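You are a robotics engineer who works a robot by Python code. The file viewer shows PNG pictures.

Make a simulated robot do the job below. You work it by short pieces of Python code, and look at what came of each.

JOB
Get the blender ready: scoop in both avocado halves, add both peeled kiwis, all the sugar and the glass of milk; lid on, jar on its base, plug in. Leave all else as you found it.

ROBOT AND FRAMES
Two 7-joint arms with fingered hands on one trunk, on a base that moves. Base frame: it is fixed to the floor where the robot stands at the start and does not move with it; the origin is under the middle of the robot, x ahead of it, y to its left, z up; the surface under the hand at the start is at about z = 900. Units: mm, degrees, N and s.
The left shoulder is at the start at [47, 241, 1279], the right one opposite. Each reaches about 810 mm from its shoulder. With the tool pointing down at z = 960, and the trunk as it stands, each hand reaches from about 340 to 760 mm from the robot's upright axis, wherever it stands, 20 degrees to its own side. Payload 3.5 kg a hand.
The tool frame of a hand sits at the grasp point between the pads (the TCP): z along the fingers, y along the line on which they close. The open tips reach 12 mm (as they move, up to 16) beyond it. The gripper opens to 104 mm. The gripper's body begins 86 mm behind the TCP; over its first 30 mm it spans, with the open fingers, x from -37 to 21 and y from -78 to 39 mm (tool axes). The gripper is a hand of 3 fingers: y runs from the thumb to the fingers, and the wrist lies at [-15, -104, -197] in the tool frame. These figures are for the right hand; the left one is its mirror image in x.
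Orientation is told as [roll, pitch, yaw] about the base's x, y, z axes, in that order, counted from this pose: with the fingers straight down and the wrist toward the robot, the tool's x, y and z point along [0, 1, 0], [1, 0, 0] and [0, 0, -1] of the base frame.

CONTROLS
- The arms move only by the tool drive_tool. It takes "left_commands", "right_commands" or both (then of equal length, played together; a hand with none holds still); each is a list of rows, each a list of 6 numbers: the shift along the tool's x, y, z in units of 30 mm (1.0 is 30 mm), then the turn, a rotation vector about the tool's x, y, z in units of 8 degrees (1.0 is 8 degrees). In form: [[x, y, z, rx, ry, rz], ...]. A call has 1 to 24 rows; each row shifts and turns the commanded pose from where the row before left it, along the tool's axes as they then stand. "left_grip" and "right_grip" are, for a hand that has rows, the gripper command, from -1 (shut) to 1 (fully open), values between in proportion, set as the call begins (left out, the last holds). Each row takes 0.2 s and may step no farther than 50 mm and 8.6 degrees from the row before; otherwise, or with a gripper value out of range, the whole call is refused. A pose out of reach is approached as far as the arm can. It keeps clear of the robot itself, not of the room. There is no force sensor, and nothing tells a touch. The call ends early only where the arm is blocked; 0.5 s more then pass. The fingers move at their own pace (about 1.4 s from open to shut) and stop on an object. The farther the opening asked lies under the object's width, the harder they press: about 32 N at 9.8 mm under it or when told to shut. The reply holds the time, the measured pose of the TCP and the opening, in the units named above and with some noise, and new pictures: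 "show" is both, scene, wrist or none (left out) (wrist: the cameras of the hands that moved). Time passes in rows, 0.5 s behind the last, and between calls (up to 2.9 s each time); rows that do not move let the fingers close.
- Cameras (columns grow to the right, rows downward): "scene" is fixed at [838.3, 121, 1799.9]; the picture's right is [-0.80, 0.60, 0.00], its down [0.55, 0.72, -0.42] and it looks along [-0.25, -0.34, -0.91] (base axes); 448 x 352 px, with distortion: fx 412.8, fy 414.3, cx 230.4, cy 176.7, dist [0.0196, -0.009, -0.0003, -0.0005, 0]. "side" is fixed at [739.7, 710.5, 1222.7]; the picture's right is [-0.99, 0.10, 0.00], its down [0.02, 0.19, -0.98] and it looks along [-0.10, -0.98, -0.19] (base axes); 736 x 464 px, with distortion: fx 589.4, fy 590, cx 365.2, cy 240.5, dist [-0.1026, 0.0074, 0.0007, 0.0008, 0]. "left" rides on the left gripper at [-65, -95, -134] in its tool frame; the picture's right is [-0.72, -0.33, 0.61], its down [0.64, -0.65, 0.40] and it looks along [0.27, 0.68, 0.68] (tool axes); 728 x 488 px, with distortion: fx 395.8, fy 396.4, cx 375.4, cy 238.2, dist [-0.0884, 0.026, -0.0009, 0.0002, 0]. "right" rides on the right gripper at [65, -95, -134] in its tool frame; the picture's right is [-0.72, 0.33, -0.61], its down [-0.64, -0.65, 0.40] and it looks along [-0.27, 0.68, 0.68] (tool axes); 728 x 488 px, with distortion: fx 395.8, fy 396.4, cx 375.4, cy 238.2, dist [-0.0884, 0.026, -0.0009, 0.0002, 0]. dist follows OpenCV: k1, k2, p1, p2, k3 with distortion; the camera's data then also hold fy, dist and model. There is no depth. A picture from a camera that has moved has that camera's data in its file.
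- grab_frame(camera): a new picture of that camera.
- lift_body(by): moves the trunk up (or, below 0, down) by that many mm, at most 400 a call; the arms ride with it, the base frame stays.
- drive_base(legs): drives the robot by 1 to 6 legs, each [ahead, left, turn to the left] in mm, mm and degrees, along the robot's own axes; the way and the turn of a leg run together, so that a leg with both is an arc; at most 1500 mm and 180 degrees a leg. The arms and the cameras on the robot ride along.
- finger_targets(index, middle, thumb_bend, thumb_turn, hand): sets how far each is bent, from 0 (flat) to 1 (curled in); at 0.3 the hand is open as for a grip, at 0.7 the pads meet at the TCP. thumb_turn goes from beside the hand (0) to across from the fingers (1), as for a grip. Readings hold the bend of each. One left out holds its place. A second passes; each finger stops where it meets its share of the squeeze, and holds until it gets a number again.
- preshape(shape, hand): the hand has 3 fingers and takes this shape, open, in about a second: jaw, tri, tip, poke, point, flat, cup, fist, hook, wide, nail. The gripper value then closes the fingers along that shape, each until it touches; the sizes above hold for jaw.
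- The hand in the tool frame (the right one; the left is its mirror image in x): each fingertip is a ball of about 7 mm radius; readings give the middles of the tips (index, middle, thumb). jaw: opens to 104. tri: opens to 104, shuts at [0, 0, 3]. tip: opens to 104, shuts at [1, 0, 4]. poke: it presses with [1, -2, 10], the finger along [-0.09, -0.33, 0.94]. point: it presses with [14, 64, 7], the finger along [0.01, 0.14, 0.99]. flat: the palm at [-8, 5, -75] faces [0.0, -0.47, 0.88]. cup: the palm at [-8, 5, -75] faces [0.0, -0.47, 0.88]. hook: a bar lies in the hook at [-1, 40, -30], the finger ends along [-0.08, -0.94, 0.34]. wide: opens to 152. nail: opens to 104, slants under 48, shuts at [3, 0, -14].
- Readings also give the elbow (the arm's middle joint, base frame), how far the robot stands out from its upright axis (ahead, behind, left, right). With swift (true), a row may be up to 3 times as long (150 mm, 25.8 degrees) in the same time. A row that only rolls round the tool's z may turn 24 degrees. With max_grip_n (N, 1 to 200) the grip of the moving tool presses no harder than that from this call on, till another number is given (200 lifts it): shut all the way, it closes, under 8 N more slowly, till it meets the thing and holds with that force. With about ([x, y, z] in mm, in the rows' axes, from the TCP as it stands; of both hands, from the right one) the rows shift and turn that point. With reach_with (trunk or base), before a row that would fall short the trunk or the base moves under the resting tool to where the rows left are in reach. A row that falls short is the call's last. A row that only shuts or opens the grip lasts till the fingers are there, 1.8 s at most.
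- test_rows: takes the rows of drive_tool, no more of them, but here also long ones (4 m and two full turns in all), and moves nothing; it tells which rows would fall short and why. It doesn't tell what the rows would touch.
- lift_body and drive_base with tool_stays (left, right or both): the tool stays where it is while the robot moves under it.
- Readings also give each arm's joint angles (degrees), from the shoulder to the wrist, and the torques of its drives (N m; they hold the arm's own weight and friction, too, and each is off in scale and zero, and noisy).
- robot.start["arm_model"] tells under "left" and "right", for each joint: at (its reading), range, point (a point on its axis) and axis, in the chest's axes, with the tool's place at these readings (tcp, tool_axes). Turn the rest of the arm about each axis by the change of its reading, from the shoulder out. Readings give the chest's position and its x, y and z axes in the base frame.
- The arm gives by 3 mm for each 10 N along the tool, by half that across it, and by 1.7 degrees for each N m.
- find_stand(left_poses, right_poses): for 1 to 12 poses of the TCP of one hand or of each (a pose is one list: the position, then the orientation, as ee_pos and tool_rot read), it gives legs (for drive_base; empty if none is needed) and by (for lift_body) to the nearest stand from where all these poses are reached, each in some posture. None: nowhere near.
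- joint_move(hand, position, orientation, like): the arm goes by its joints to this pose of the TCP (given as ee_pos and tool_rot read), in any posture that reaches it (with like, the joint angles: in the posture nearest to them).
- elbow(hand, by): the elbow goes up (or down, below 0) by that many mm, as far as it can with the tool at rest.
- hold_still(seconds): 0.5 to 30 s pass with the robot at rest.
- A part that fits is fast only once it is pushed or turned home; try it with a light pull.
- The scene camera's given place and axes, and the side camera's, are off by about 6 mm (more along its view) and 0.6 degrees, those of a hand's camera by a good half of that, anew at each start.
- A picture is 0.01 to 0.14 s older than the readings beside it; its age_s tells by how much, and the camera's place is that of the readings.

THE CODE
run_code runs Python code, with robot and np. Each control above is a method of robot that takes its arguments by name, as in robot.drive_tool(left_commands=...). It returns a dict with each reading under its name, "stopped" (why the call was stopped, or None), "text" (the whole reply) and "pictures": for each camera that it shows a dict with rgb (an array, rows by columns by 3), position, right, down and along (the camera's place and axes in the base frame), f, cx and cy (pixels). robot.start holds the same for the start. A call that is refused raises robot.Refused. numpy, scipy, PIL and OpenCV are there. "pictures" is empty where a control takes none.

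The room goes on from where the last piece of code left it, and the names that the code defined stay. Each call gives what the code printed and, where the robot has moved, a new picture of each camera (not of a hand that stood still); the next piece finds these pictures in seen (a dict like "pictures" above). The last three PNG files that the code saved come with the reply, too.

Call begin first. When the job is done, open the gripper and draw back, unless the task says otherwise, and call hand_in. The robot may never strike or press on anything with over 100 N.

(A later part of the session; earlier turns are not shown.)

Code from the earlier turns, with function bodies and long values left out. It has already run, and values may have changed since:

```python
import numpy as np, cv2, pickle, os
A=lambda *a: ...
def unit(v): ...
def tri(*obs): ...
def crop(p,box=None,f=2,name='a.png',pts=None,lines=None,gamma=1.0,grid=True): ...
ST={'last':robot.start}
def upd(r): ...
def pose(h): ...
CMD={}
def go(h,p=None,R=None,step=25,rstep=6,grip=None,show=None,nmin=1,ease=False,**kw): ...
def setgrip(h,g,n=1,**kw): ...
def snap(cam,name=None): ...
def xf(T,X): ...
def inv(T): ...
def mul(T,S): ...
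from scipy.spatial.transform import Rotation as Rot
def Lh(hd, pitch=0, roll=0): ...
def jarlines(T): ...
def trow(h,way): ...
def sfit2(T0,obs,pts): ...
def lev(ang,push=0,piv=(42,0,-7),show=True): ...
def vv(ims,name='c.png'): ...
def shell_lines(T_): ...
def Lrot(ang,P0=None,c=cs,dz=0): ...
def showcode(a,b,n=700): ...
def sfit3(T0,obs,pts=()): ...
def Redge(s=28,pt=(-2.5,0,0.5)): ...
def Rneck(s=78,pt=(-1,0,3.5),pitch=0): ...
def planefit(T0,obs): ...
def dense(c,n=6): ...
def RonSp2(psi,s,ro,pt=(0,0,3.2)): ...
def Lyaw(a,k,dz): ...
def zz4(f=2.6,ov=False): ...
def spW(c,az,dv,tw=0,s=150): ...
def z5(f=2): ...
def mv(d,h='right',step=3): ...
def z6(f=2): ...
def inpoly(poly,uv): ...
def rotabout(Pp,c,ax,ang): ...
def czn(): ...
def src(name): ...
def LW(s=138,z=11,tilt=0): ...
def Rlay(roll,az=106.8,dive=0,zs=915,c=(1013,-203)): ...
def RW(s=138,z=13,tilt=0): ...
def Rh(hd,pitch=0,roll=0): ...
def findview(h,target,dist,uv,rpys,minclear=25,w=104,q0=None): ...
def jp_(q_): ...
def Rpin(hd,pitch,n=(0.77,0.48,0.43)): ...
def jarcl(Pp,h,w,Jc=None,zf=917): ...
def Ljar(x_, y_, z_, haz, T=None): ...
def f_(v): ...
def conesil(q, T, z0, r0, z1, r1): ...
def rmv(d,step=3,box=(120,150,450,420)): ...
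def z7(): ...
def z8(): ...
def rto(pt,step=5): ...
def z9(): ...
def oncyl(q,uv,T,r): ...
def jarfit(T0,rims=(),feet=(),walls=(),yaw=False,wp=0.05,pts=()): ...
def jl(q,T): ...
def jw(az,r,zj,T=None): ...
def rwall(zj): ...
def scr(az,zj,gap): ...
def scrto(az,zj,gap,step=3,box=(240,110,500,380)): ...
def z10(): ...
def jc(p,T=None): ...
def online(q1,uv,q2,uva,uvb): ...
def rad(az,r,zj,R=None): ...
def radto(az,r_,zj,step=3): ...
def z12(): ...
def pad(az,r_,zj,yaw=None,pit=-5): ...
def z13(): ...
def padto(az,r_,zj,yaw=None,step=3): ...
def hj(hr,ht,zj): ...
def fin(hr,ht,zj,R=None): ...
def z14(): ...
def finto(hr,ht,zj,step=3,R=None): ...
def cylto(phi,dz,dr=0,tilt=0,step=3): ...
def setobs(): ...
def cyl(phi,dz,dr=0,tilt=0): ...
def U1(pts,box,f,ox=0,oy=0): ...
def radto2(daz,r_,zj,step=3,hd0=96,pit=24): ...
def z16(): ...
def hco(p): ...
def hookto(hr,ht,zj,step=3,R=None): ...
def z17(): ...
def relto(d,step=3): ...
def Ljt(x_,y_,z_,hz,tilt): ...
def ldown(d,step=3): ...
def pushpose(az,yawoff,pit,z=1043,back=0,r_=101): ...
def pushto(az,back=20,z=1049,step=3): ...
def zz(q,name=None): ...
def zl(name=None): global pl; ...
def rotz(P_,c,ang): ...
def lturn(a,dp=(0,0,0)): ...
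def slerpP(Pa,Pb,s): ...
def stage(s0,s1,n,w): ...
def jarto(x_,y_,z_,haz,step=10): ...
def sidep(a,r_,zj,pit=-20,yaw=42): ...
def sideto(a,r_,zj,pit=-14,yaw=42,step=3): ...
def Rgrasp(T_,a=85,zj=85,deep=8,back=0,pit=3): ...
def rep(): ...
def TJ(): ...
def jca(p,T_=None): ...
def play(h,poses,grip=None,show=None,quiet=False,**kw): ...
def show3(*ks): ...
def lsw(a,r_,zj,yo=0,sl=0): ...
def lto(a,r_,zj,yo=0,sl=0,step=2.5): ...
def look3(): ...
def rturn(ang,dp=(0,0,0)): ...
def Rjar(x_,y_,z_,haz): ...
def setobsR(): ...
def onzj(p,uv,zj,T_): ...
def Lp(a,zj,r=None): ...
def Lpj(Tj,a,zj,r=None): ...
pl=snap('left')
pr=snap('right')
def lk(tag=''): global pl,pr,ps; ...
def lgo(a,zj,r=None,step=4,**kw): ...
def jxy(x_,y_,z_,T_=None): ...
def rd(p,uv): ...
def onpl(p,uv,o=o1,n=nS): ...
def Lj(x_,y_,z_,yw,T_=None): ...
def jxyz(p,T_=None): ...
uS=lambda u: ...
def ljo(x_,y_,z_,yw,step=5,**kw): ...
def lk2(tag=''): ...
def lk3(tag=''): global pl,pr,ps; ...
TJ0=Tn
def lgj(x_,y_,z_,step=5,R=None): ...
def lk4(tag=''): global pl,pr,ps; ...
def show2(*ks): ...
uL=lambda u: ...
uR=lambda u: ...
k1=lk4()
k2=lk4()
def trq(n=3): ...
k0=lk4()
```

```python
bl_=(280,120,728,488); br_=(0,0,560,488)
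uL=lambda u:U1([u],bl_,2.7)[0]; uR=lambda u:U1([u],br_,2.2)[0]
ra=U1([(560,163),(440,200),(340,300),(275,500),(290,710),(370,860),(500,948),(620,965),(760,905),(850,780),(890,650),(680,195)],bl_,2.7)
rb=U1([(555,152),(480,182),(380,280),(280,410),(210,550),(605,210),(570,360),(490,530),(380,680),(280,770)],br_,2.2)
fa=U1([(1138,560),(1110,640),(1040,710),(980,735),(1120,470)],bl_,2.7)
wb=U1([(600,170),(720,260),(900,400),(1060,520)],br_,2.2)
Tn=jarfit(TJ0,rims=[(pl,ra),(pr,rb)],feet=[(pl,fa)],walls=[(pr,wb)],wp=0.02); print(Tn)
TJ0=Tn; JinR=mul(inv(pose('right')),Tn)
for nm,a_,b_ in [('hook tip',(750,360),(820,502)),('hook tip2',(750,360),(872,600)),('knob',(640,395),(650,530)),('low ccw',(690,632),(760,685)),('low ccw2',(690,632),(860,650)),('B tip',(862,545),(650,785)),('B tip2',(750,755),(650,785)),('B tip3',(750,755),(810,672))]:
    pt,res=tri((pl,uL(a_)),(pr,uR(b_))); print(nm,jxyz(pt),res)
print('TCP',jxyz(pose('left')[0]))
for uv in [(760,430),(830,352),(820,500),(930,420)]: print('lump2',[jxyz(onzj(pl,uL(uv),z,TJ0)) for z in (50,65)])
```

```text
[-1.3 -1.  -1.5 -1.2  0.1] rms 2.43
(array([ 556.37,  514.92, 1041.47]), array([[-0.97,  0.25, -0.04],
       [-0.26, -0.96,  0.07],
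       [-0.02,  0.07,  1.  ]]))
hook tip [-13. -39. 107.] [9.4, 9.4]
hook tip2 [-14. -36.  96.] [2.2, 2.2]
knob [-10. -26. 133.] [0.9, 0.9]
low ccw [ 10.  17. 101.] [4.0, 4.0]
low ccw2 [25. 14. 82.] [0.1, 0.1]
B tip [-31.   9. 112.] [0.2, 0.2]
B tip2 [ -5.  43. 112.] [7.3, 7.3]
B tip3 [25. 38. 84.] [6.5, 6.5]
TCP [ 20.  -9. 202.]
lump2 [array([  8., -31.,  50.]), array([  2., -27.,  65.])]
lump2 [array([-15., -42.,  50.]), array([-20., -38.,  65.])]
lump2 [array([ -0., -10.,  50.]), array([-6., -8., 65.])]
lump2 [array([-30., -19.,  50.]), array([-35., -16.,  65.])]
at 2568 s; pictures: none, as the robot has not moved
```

```python
Pl=pose('left'); lp=xf(inv(Pl),A([jxy(-14,-36,96,TJ0),jxy(25,14,82,TJ0)]))
Jx=TJ0[1]@A(-1,0,0); Jy=TJ0[1]@A(0,-1,0); Jz=TJ0[1][:,2]
rot=lambda ax,d:Rot.from_rotvec(unit(ax)*np.radians(d)).as_matrix()
Rn=rot(Jy,-17)@rot(Jz,28)@CMD['left'][1]
for c in [(10,-3,205),(10,-3,160),(5,-3,140)]:
    print([jxyz(p) for p in xf((jxy(*c,TJ0),Rn),lp)])
t_=trow('left',[(jxy(10,-3,208,TJ0),Rn),(jxy(0,-3,135,TJ0),Rn)]); print(t_[:100]); assert 'every row' in t_
lgj(18,-9,212,step=4); lgj(10,-3,210,step=2,R=Rn); offL=pose('left')[0]-CMD['left'][0]; k0=lk4()
lgj(10,-3,178,step=4); k1=lk4()
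show2(k0,k1)
crop(pl,(280,120,728,488),2.5,'c.png',gamma=0.75,pts=xf(pose('left'),lp))
```

```text
[array([ 24., -43.,  99.]), array([39., 19., 89.])]
[array([ 24., -43.,  54.]), array([39., 19., 44.])]
[array([ 19., -43.,  34.]), array([34., 19., 24.])]
every row is in reach
left fingertips at the last pose, as now bent (base frame): [[557.0, 516.0, 11
 L [10.82, 4.3, 3.71, -4.49, -0.52, 0.0, -0.03] R [9.4, 1.86, 3.9, 7.36, 0.37, 1.8, 0.08] Ldev [0. 0. 0.] Rdev [ 0.8 -0.1 -1.5] [array([ 14., -11., 206.]), array([ 20.,   0., 213.]), array([  5.,   1., 207.])] w 0.2
 L [10.92, 4.01, 4.31, -3.87, -0.66, -0.13, 0.02] R [9.16, 2.34, 3.81, 7.25, 0.39, 1.86, 0.11] Ldev [ 0.4  1.7 -0.6] Rdev [ 0.6  0.1 -1.4] [array([ 15.,  -8., 173.]), array([ 22.,   4., 179.]), array([  6.,   4., 174.])] w 0.2
at 2573 s; pictures: scene, right, left, side, a.png, b.png, c.png
```

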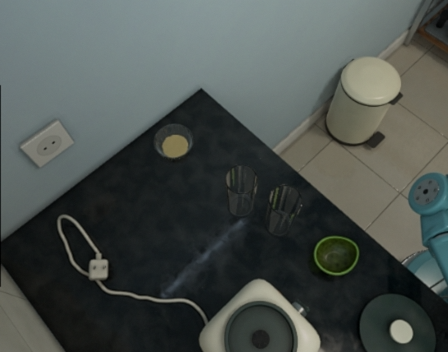

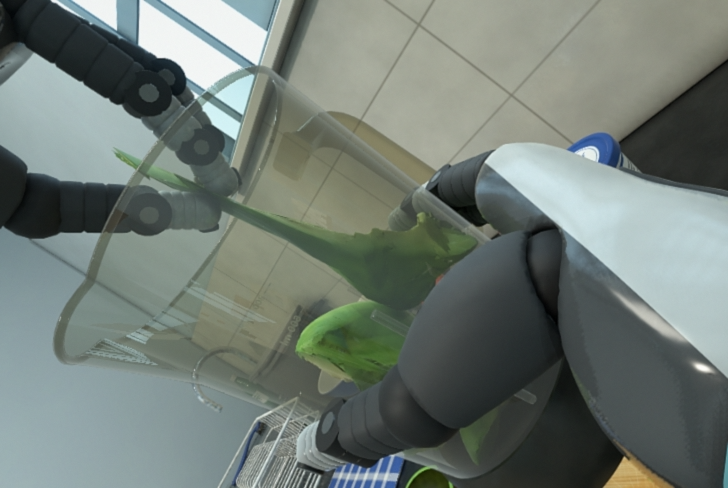

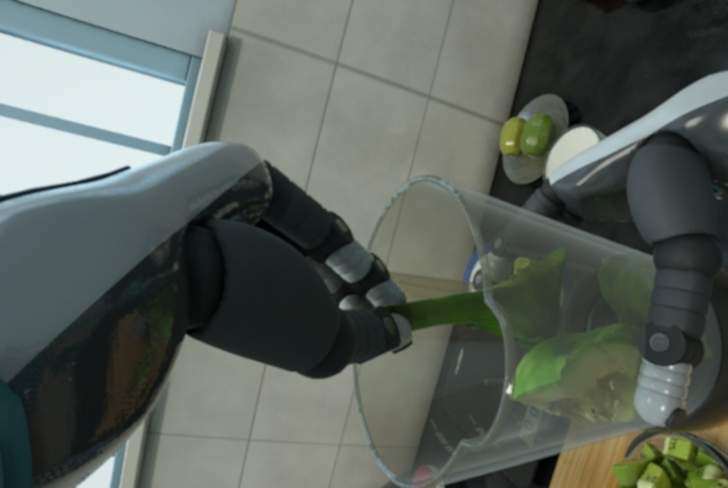

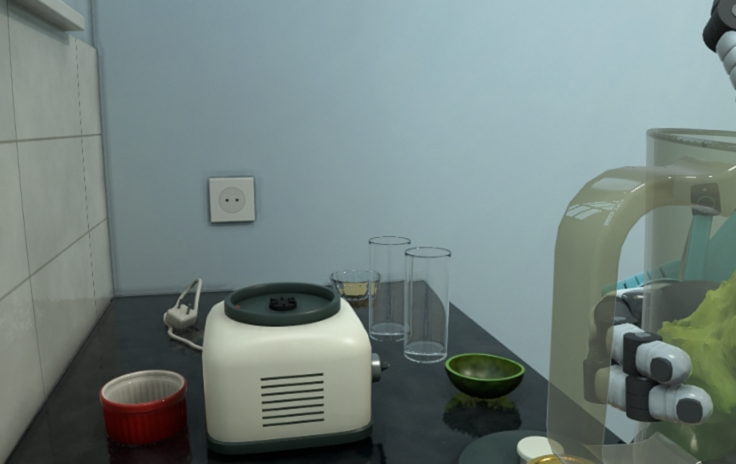

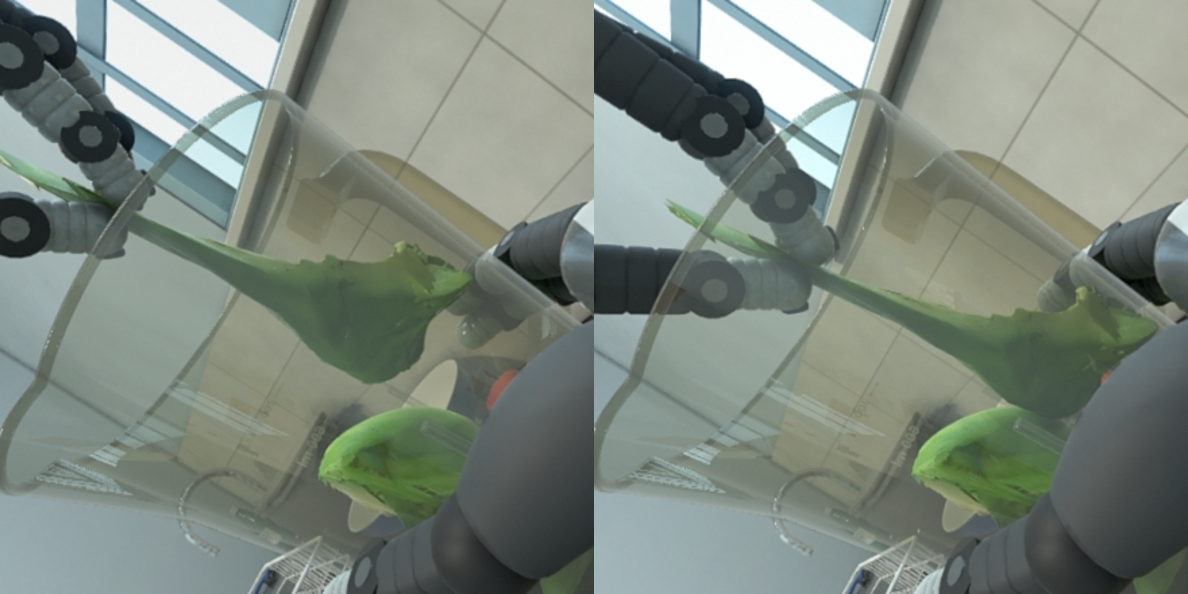

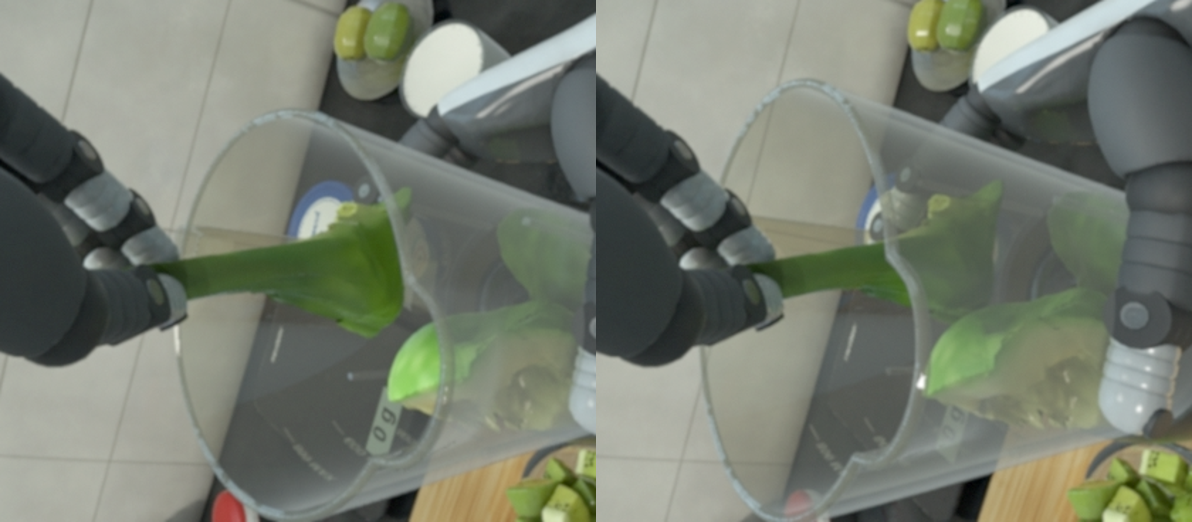

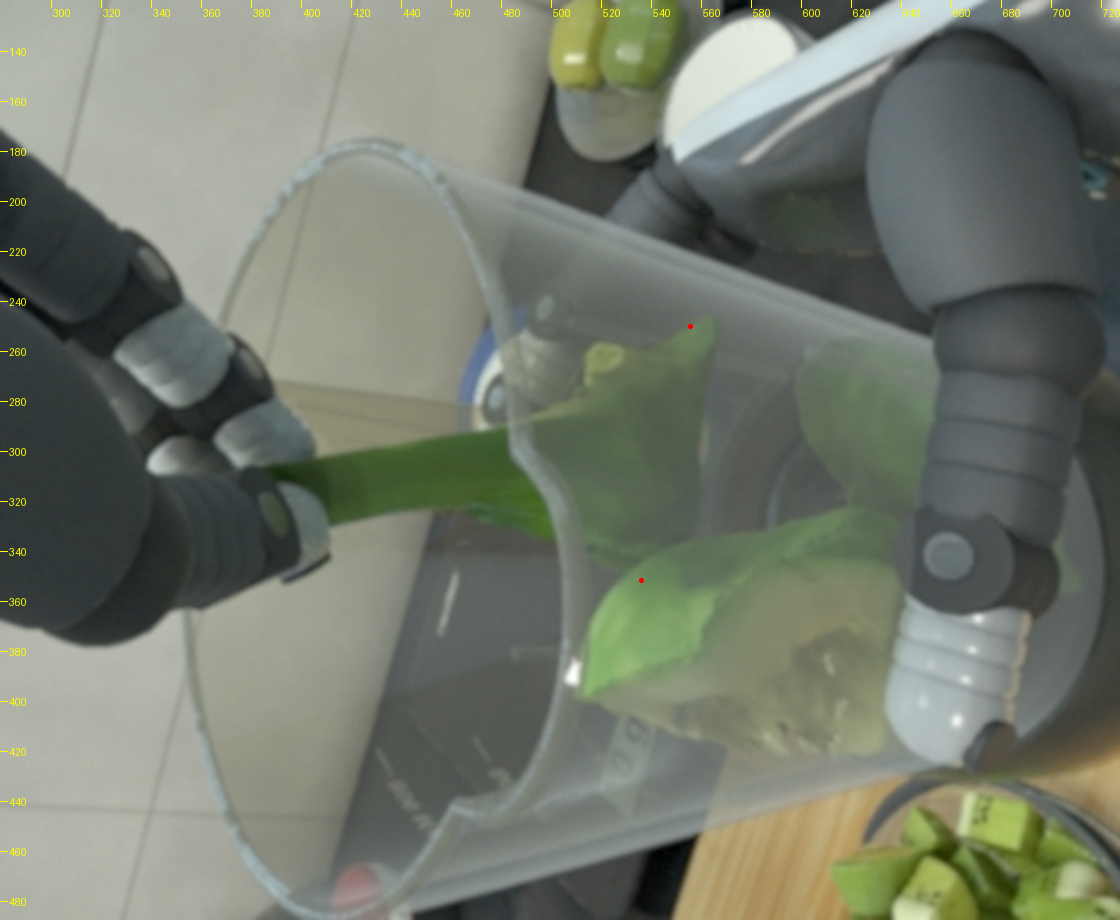

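```python
lgj(10,-3,152,step=4); k0=lk4()
lgj(4,-3,138,step=3); k1=lk4()
lgj(-4,-3,128,step=3); k2=lk4()
show2(k0,k1,k2)
```

```text
L [10.84, 4.16, 3.75, -3.79, -0.68, 0.04, -0.05] R [9.99, 1.63, 3.62, 7.13, 0.43, 1.93, 0.01] Ldev [ 0.5 -0.2  0.6] Rdev [ 1.5 -0.1  0.3] [array([ 15., -10., 148.]), array([ 21.,   2., 155.]), array([  6.,   2., 149.])] w 0.2
 L [10.54, 3.25, 4.37, -3.31, -0.46, -0.1, 0.05] R [10.18, 2.11, 3.96, 7.27, 0.42, 2.05, 0.1] Ldev [0.9 3.5 0.7] Rdev [ 1.1 -0.3  0.2] [array([ 10.,  -6., 134.]), array([ 17.,   5., 141.]), array([  1.,   6., 135.])] w 0.2
 L [9.86, 2.85, 4.08, -2.16, -0.13, 0.17, -0.05] R [11.12, 1.69, 4.27, 7.8, 0.68, 2.57, 0.32] Ldev [0.8 1.5 1.2] Rdev [ 0.4 -0.7 -1.3] [array([ -1.,  -9., 124.]), array([  8.,   4., 132.]), array([ -7.,   4., 125.])] w 0.2
at 2578 s; pictures: scene, left, side, a.png, b.png
```

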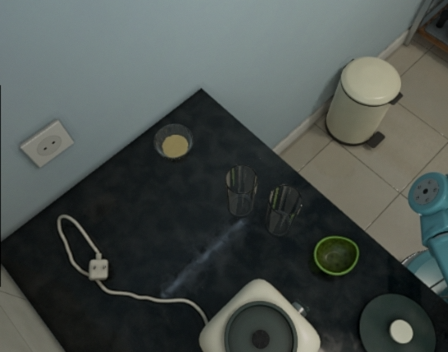

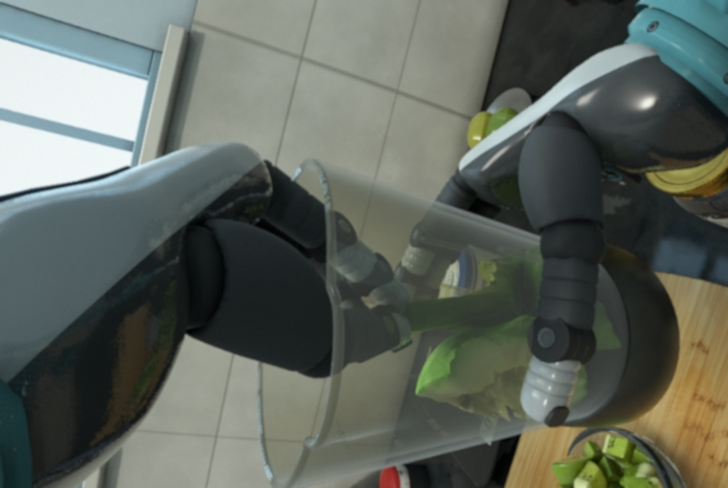

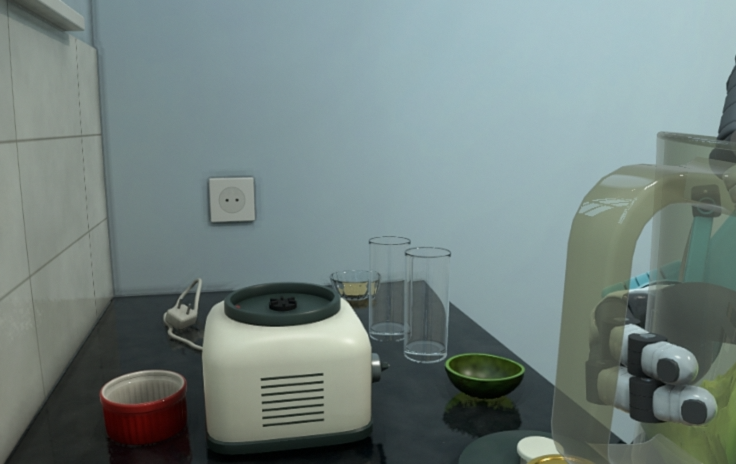

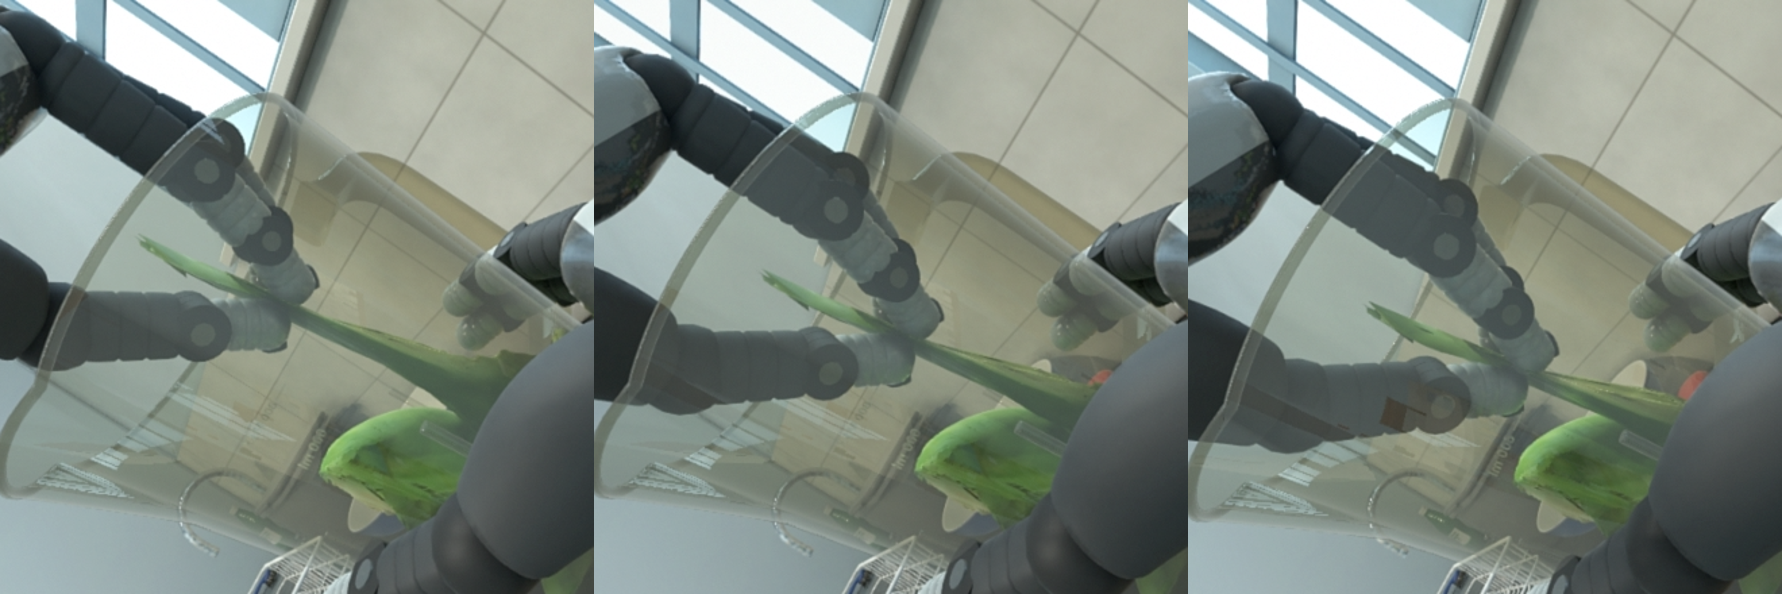

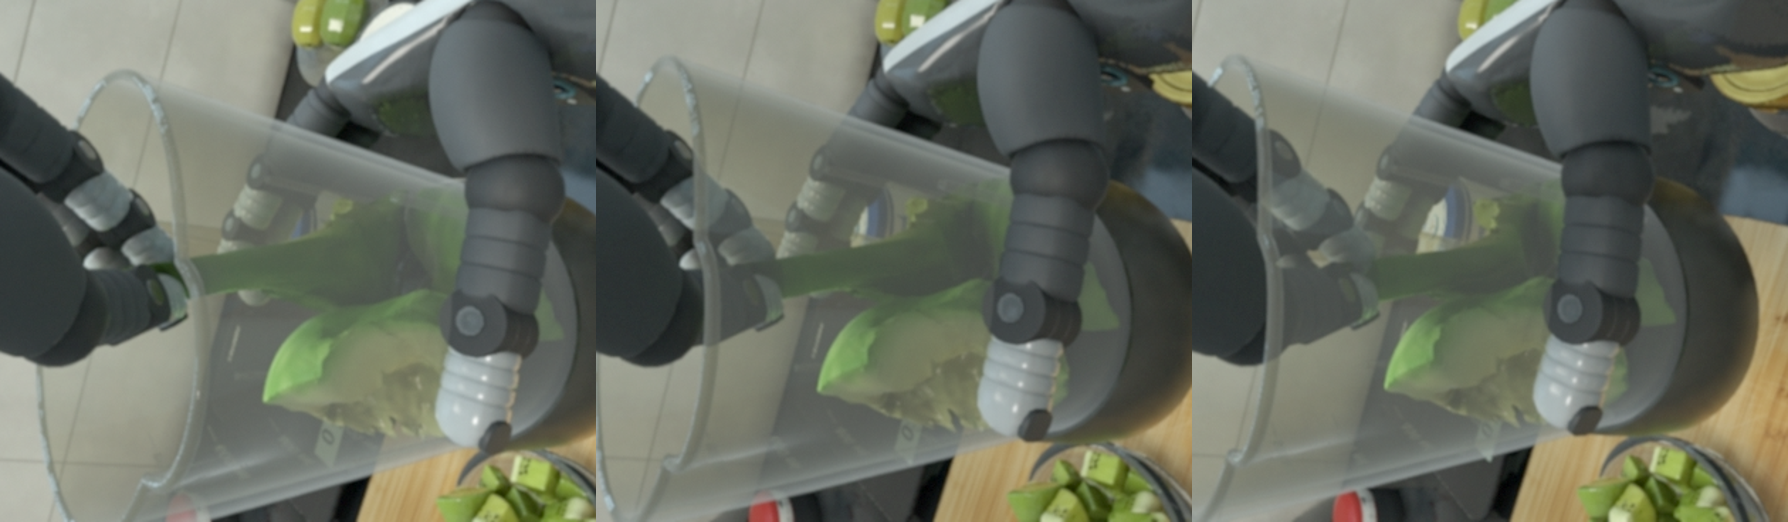

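```python
lgj(0,-5,134,step=3)
setgrip('left',13/52-1,1,max_grip_n=12); k0=lk4()
lgj(6,-3,160,step=4); k1=lk4()
lgj(0,0,235,step=8); k2=lk4()
show2(k0,k1,k2)
crop(pr,(0,0,560,488),2.2,'c.png',lines=jarlines(TJ0)[:1])
```

```text
left at [ 553.8  521.3 1174.6] [ 26.6 -12.  -23.7] w 14.6 err [ 1.19  0.48 -0.98] [0.16 0.48 0.22]
 L [10.89, 2.93, 4.71, -2.01, -0.05, 0.2, -0.02] R [10.72, 2.84, 4.81, 6.15, 0.56, 2.2, 0.49] Ldev [ 1.5  2.4 -0.8] Rdev [-0.9 -1.6 -0.3] [array([ 11., -14., 129.]), array([ 19.,  -3., 137.]), array([-10.,  10., 128.])] w 14.6
 L [11.44, 4.04, 4.69, -3.62, -0.63, -0.01, 0.01] R [9.42, 2.11, 3.43, 7.08, 0.35, 1.97, 0.07] Ldev [0.9 1.4 0.6] Rdev [ 0.3 -1.6 -0.2] [array([ 16., -13., 156.]), array([ 25.,  -2., 164.]), array([ -2.,   7., 156.])] w 10.9
 L [10.03, 3.5, 4.28, -4.38, -0.65, 0.06, 0.0] R [9.35, 2.1, 3.89, 7.14, 0.25, 1.89, 0.09] Ldev [-0.8  1.1 -0.5] Rdev [ 0.2 -1.6 -0.2] [array([  8., -10., 230.]), array([ 17.,   1., 238.]), array([-10.,  10., 230.])] w 10.8
at 2584 s; pictures: scene, left, side, a.png, b.png, c.png
```

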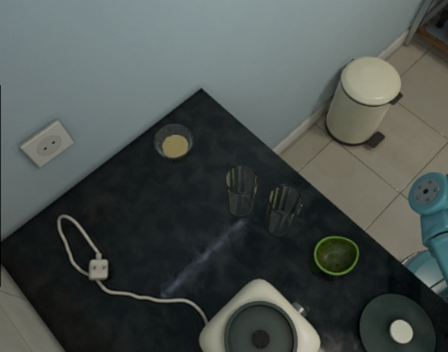

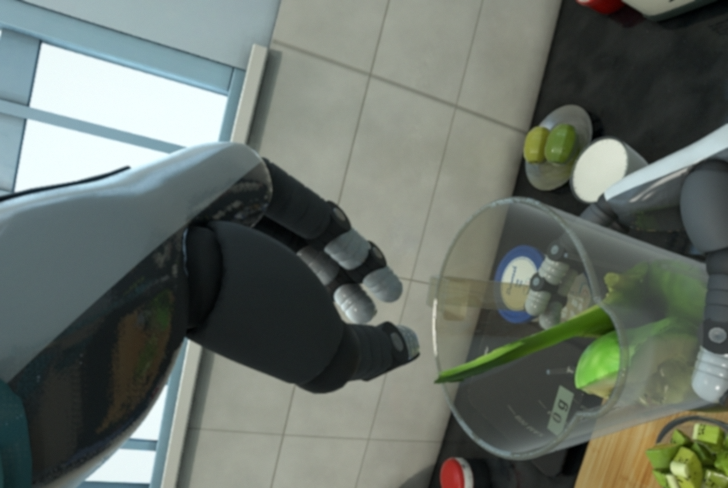

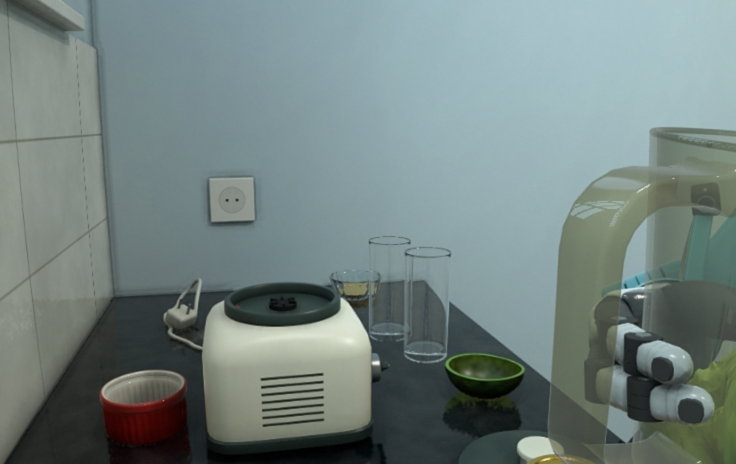

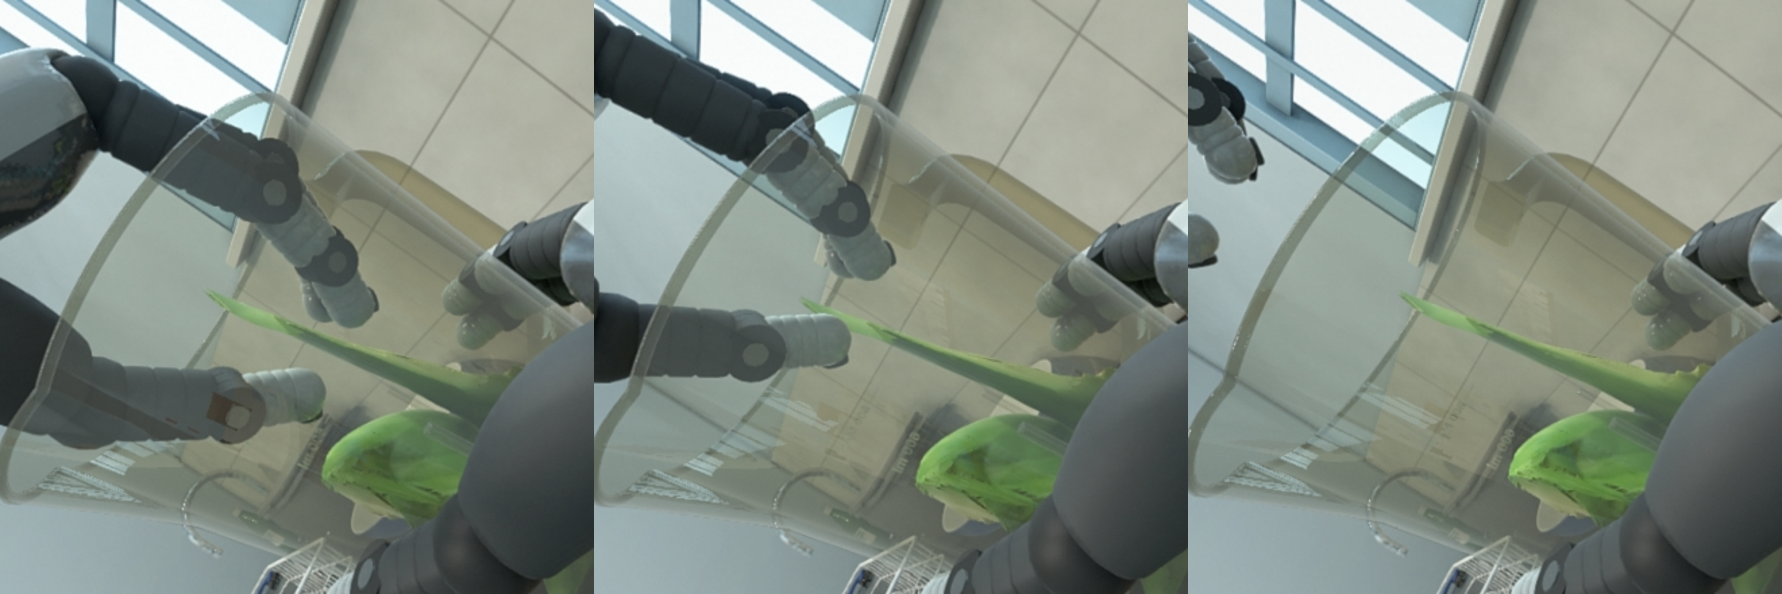

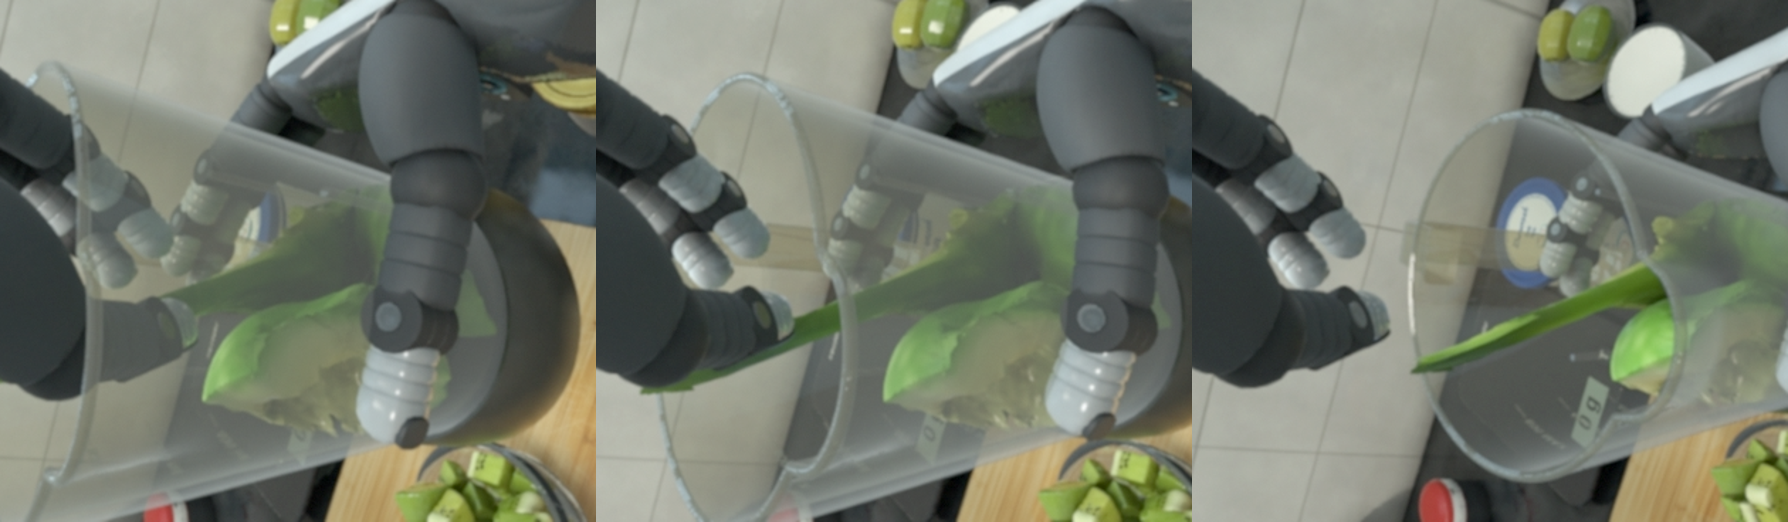

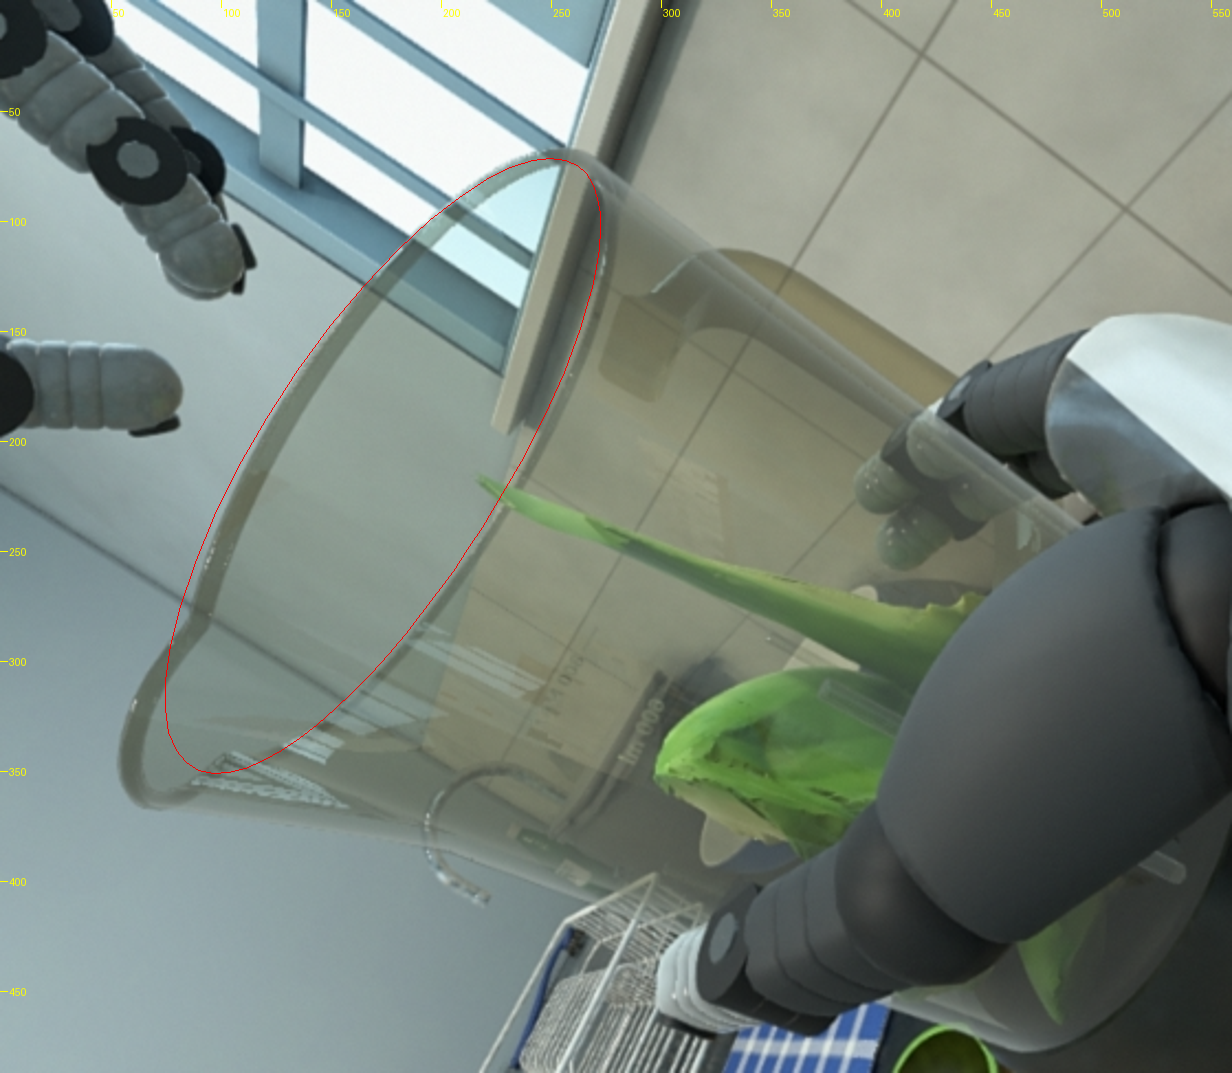

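```python
tip,res=tri((pl,A(436,381)),(pr,A(478,478)/2.2)); print('tip',jxyz(tip),res)
o1,d1=rd(pl,A(436,381)); _,d2=rd(pl,A(590,325)); nS=unit(np.cross(d1,d2))
for uv in [(600,530),(750,585),(900,650)]: print(uv,jxyz(onpl(pr,A(uv)/2.2,o1,nS)))
crop(pl,(400,160,728,488),3,'c.png',gamma=0.75,lines=jarlines(TJ0)[:1])
```

```text
tip [ 41.  44. 180.] [0.6, 0.6]
(600, 530) [ 33.  29. 146.]
(750, 585) [ 27.  14. 110.]
(900, 650) [16. -3. 78.]
at 2584 s; pictures: c.png
```

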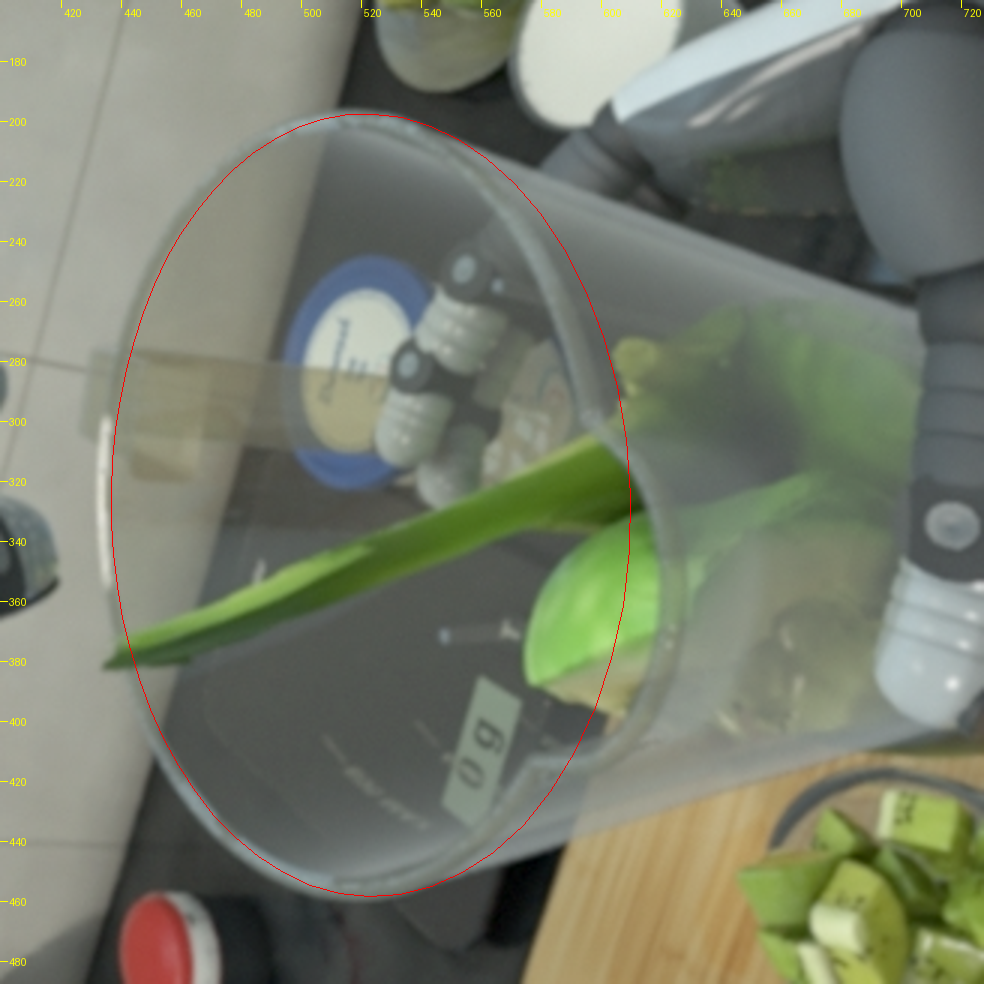

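```python
Rv=Lh(-6,80,180)
pts_=[(30,8,205),(32,6,160),(28,22,158),(12,32,156),(-10,33,154),(-22,26,152)]
t_=trow('left',[(jxy(*c,TJ0),Rv) for c in pts_]); print(t_[:100])
if 'every row' not in t_:
    Rv=Lh(10,78,180); t_=trow('left',[(jxy(*c,TJ0),Rv) for c in pts_]); print(t_[:100])
assert 'every row' in t_
go('left',jxy(20,0,225,TJ0)-offL,Rv,step=8,rstep=6,grip=-1,max_grip_n=10); offL=pose('left')[0]-CMD['left'][0]
for c in pts_[:2]: lgj(*c,step=6)
k0=lk4()
show2(k0)
crop(pl,(280,120,728,488),2.5,'c.png',gamma=0.75)
```

```text
every row is in reach
left fingertips at the last pose, as now bent (base frame): [[516.0, 531.0, 11
left at [ 567.   536.4 1265.5] [ 10.1  -0.2 -95.8] w 0.0 err [-0.09 -0.33 -0.87] [-0.21 -0.08  0.2 ]
 L [15.99, 1.29, 4.83, -0.59, 0.47, 0.26, -0.05] R [9.61, 2.22, 3.91, 7.09, 0.48, 2.04, 0.02] Ldev [ 0.6  1.  -0.8] Rdev [ 0.4 -1.7 -0.2] [array([ 27.,   5., 154.]), array([ 42.,   1., 158.]), array([ 35.,   9., 157.])] w 0.0
at 2591 s; pictures: scene, left, side, a.png, b.png, c.png
```

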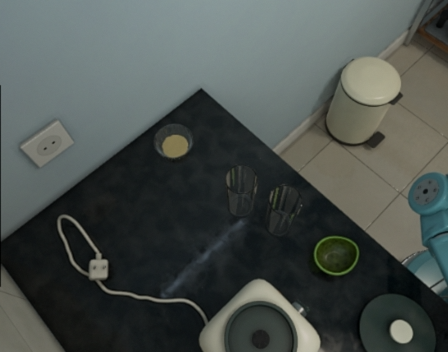

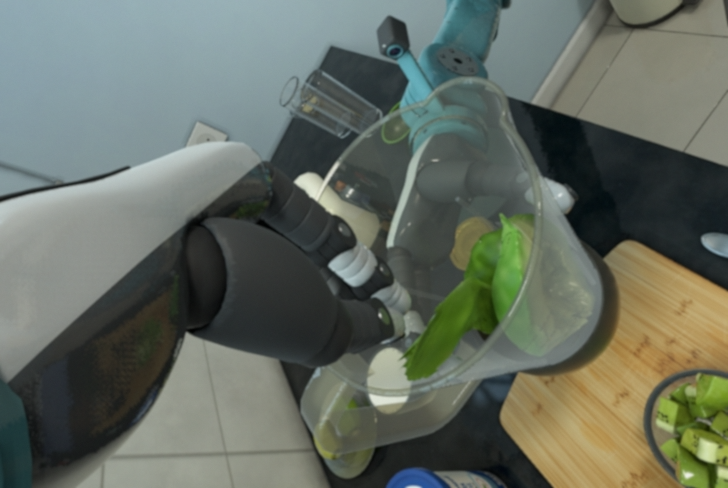

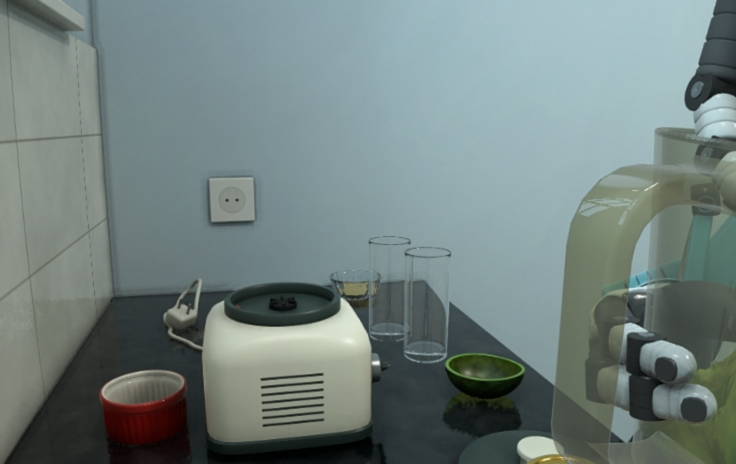

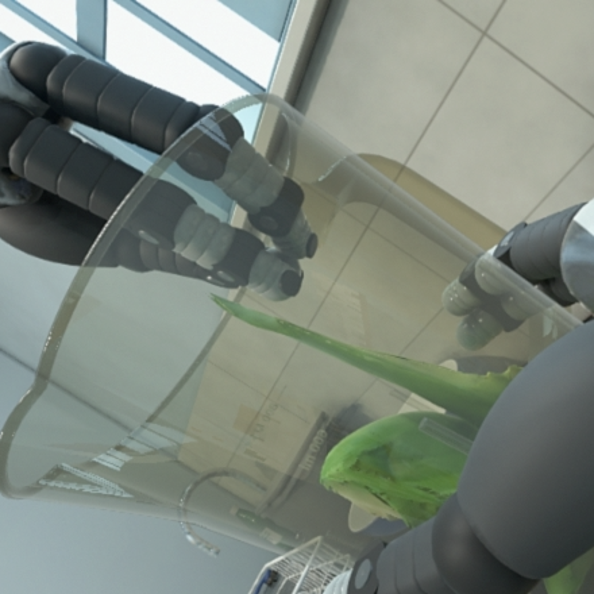

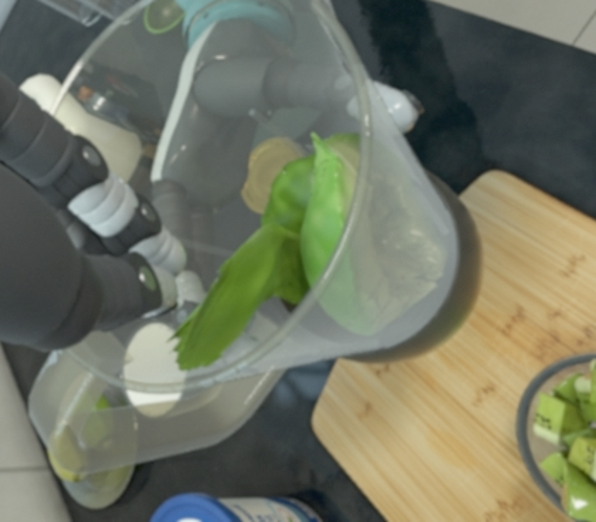

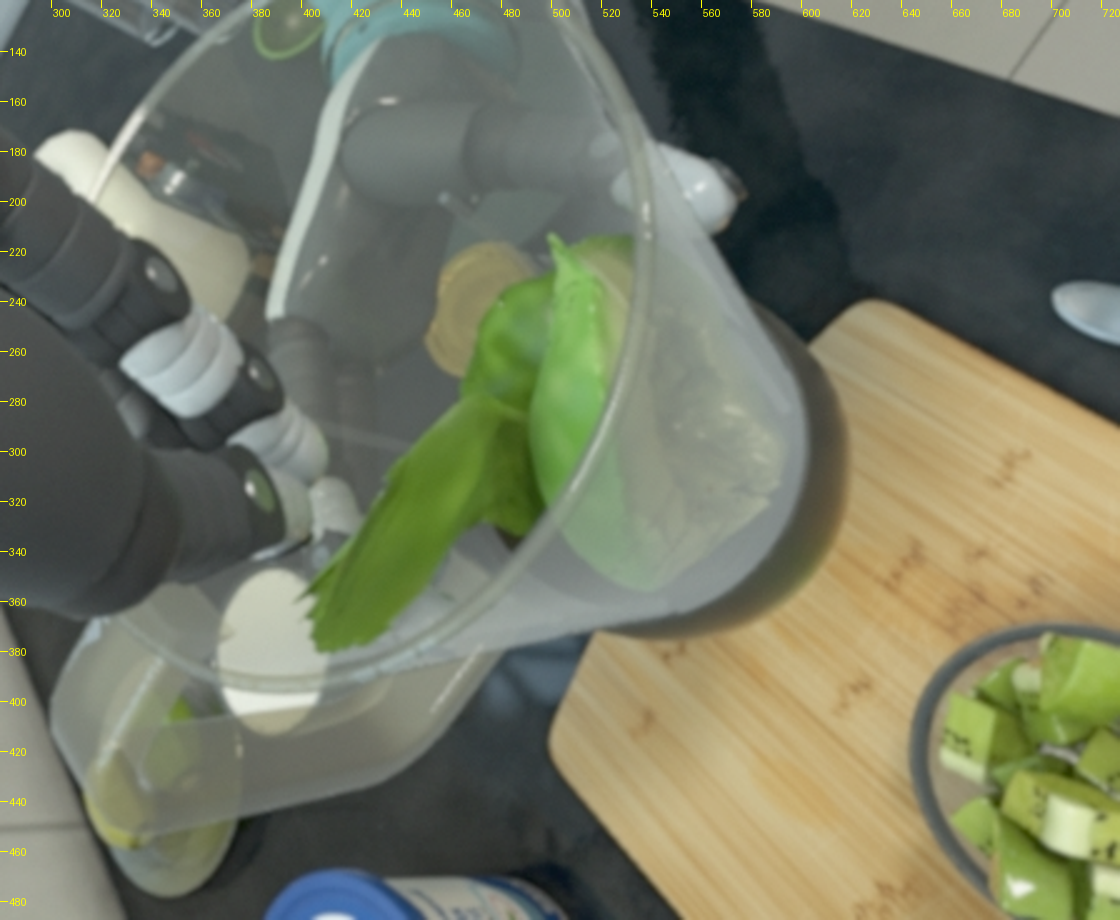

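```python
lgj(28,0,190,step=6); lgj(10,10,245,step=10)
src('handsph'); src('ortho'); src('findview'); src('lookpose')
pl=snap('left'); sc_=snap('scene')
crop(sc_,(150,230,448,352),5,'a.png')
crop(pl,None,1.8,'b.png',gamma=0.75)
```

```text
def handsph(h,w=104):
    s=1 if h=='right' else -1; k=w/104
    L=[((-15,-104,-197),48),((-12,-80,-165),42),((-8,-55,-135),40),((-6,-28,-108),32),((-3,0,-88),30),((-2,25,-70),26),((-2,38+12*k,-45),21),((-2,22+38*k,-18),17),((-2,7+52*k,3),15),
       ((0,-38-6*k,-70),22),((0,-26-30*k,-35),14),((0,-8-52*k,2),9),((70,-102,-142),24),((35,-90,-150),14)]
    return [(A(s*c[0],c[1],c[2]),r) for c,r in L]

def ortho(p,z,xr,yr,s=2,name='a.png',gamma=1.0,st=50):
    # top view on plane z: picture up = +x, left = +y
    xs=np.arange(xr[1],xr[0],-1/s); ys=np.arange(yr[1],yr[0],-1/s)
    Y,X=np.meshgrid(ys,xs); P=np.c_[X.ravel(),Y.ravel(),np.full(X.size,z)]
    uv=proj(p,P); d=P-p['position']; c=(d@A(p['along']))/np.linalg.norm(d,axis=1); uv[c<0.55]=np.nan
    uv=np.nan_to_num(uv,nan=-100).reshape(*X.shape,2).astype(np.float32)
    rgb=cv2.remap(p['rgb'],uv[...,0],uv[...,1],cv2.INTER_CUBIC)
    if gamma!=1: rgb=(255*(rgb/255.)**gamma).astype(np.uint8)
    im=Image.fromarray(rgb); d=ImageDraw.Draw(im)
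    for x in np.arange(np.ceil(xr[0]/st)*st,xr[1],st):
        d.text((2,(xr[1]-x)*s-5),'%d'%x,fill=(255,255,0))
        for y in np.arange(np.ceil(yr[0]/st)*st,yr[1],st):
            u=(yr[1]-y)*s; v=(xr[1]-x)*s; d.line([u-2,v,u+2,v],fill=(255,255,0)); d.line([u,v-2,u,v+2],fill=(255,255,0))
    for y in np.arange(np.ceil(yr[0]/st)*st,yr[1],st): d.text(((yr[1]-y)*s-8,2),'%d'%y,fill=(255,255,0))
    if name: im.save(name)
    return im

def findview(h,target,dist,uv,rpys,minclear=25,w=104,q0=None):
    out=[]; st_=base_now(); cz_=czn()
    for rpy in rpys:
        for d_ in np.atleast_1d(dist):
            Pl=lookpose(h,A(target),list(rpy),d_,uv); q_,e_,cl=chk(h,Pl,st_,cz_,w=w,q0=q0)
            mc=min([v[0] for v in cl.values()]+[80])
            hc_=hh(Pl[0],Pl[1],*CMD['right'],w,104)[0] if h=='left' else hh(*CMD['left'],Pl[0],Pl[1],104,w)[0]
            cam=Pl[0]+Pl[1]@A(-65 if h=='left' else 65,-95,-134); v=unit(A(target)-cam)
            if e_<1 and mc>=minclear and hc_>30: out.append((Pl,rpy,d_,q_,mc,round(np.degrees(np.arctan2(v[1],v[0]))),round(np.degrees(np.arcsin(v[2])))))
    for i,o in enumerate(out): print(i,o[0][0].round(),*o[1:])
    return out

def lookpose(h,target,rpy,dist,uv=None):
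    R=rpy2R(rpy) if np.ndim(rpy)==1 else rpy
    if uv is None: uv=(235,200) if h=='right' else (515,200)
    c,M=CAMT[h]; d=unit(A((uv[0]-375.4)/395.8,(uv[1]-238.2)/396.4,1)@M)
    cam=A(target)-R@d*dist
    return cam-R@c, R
at 2596 s; pictures: scene, left, side, a.png, b.png
```

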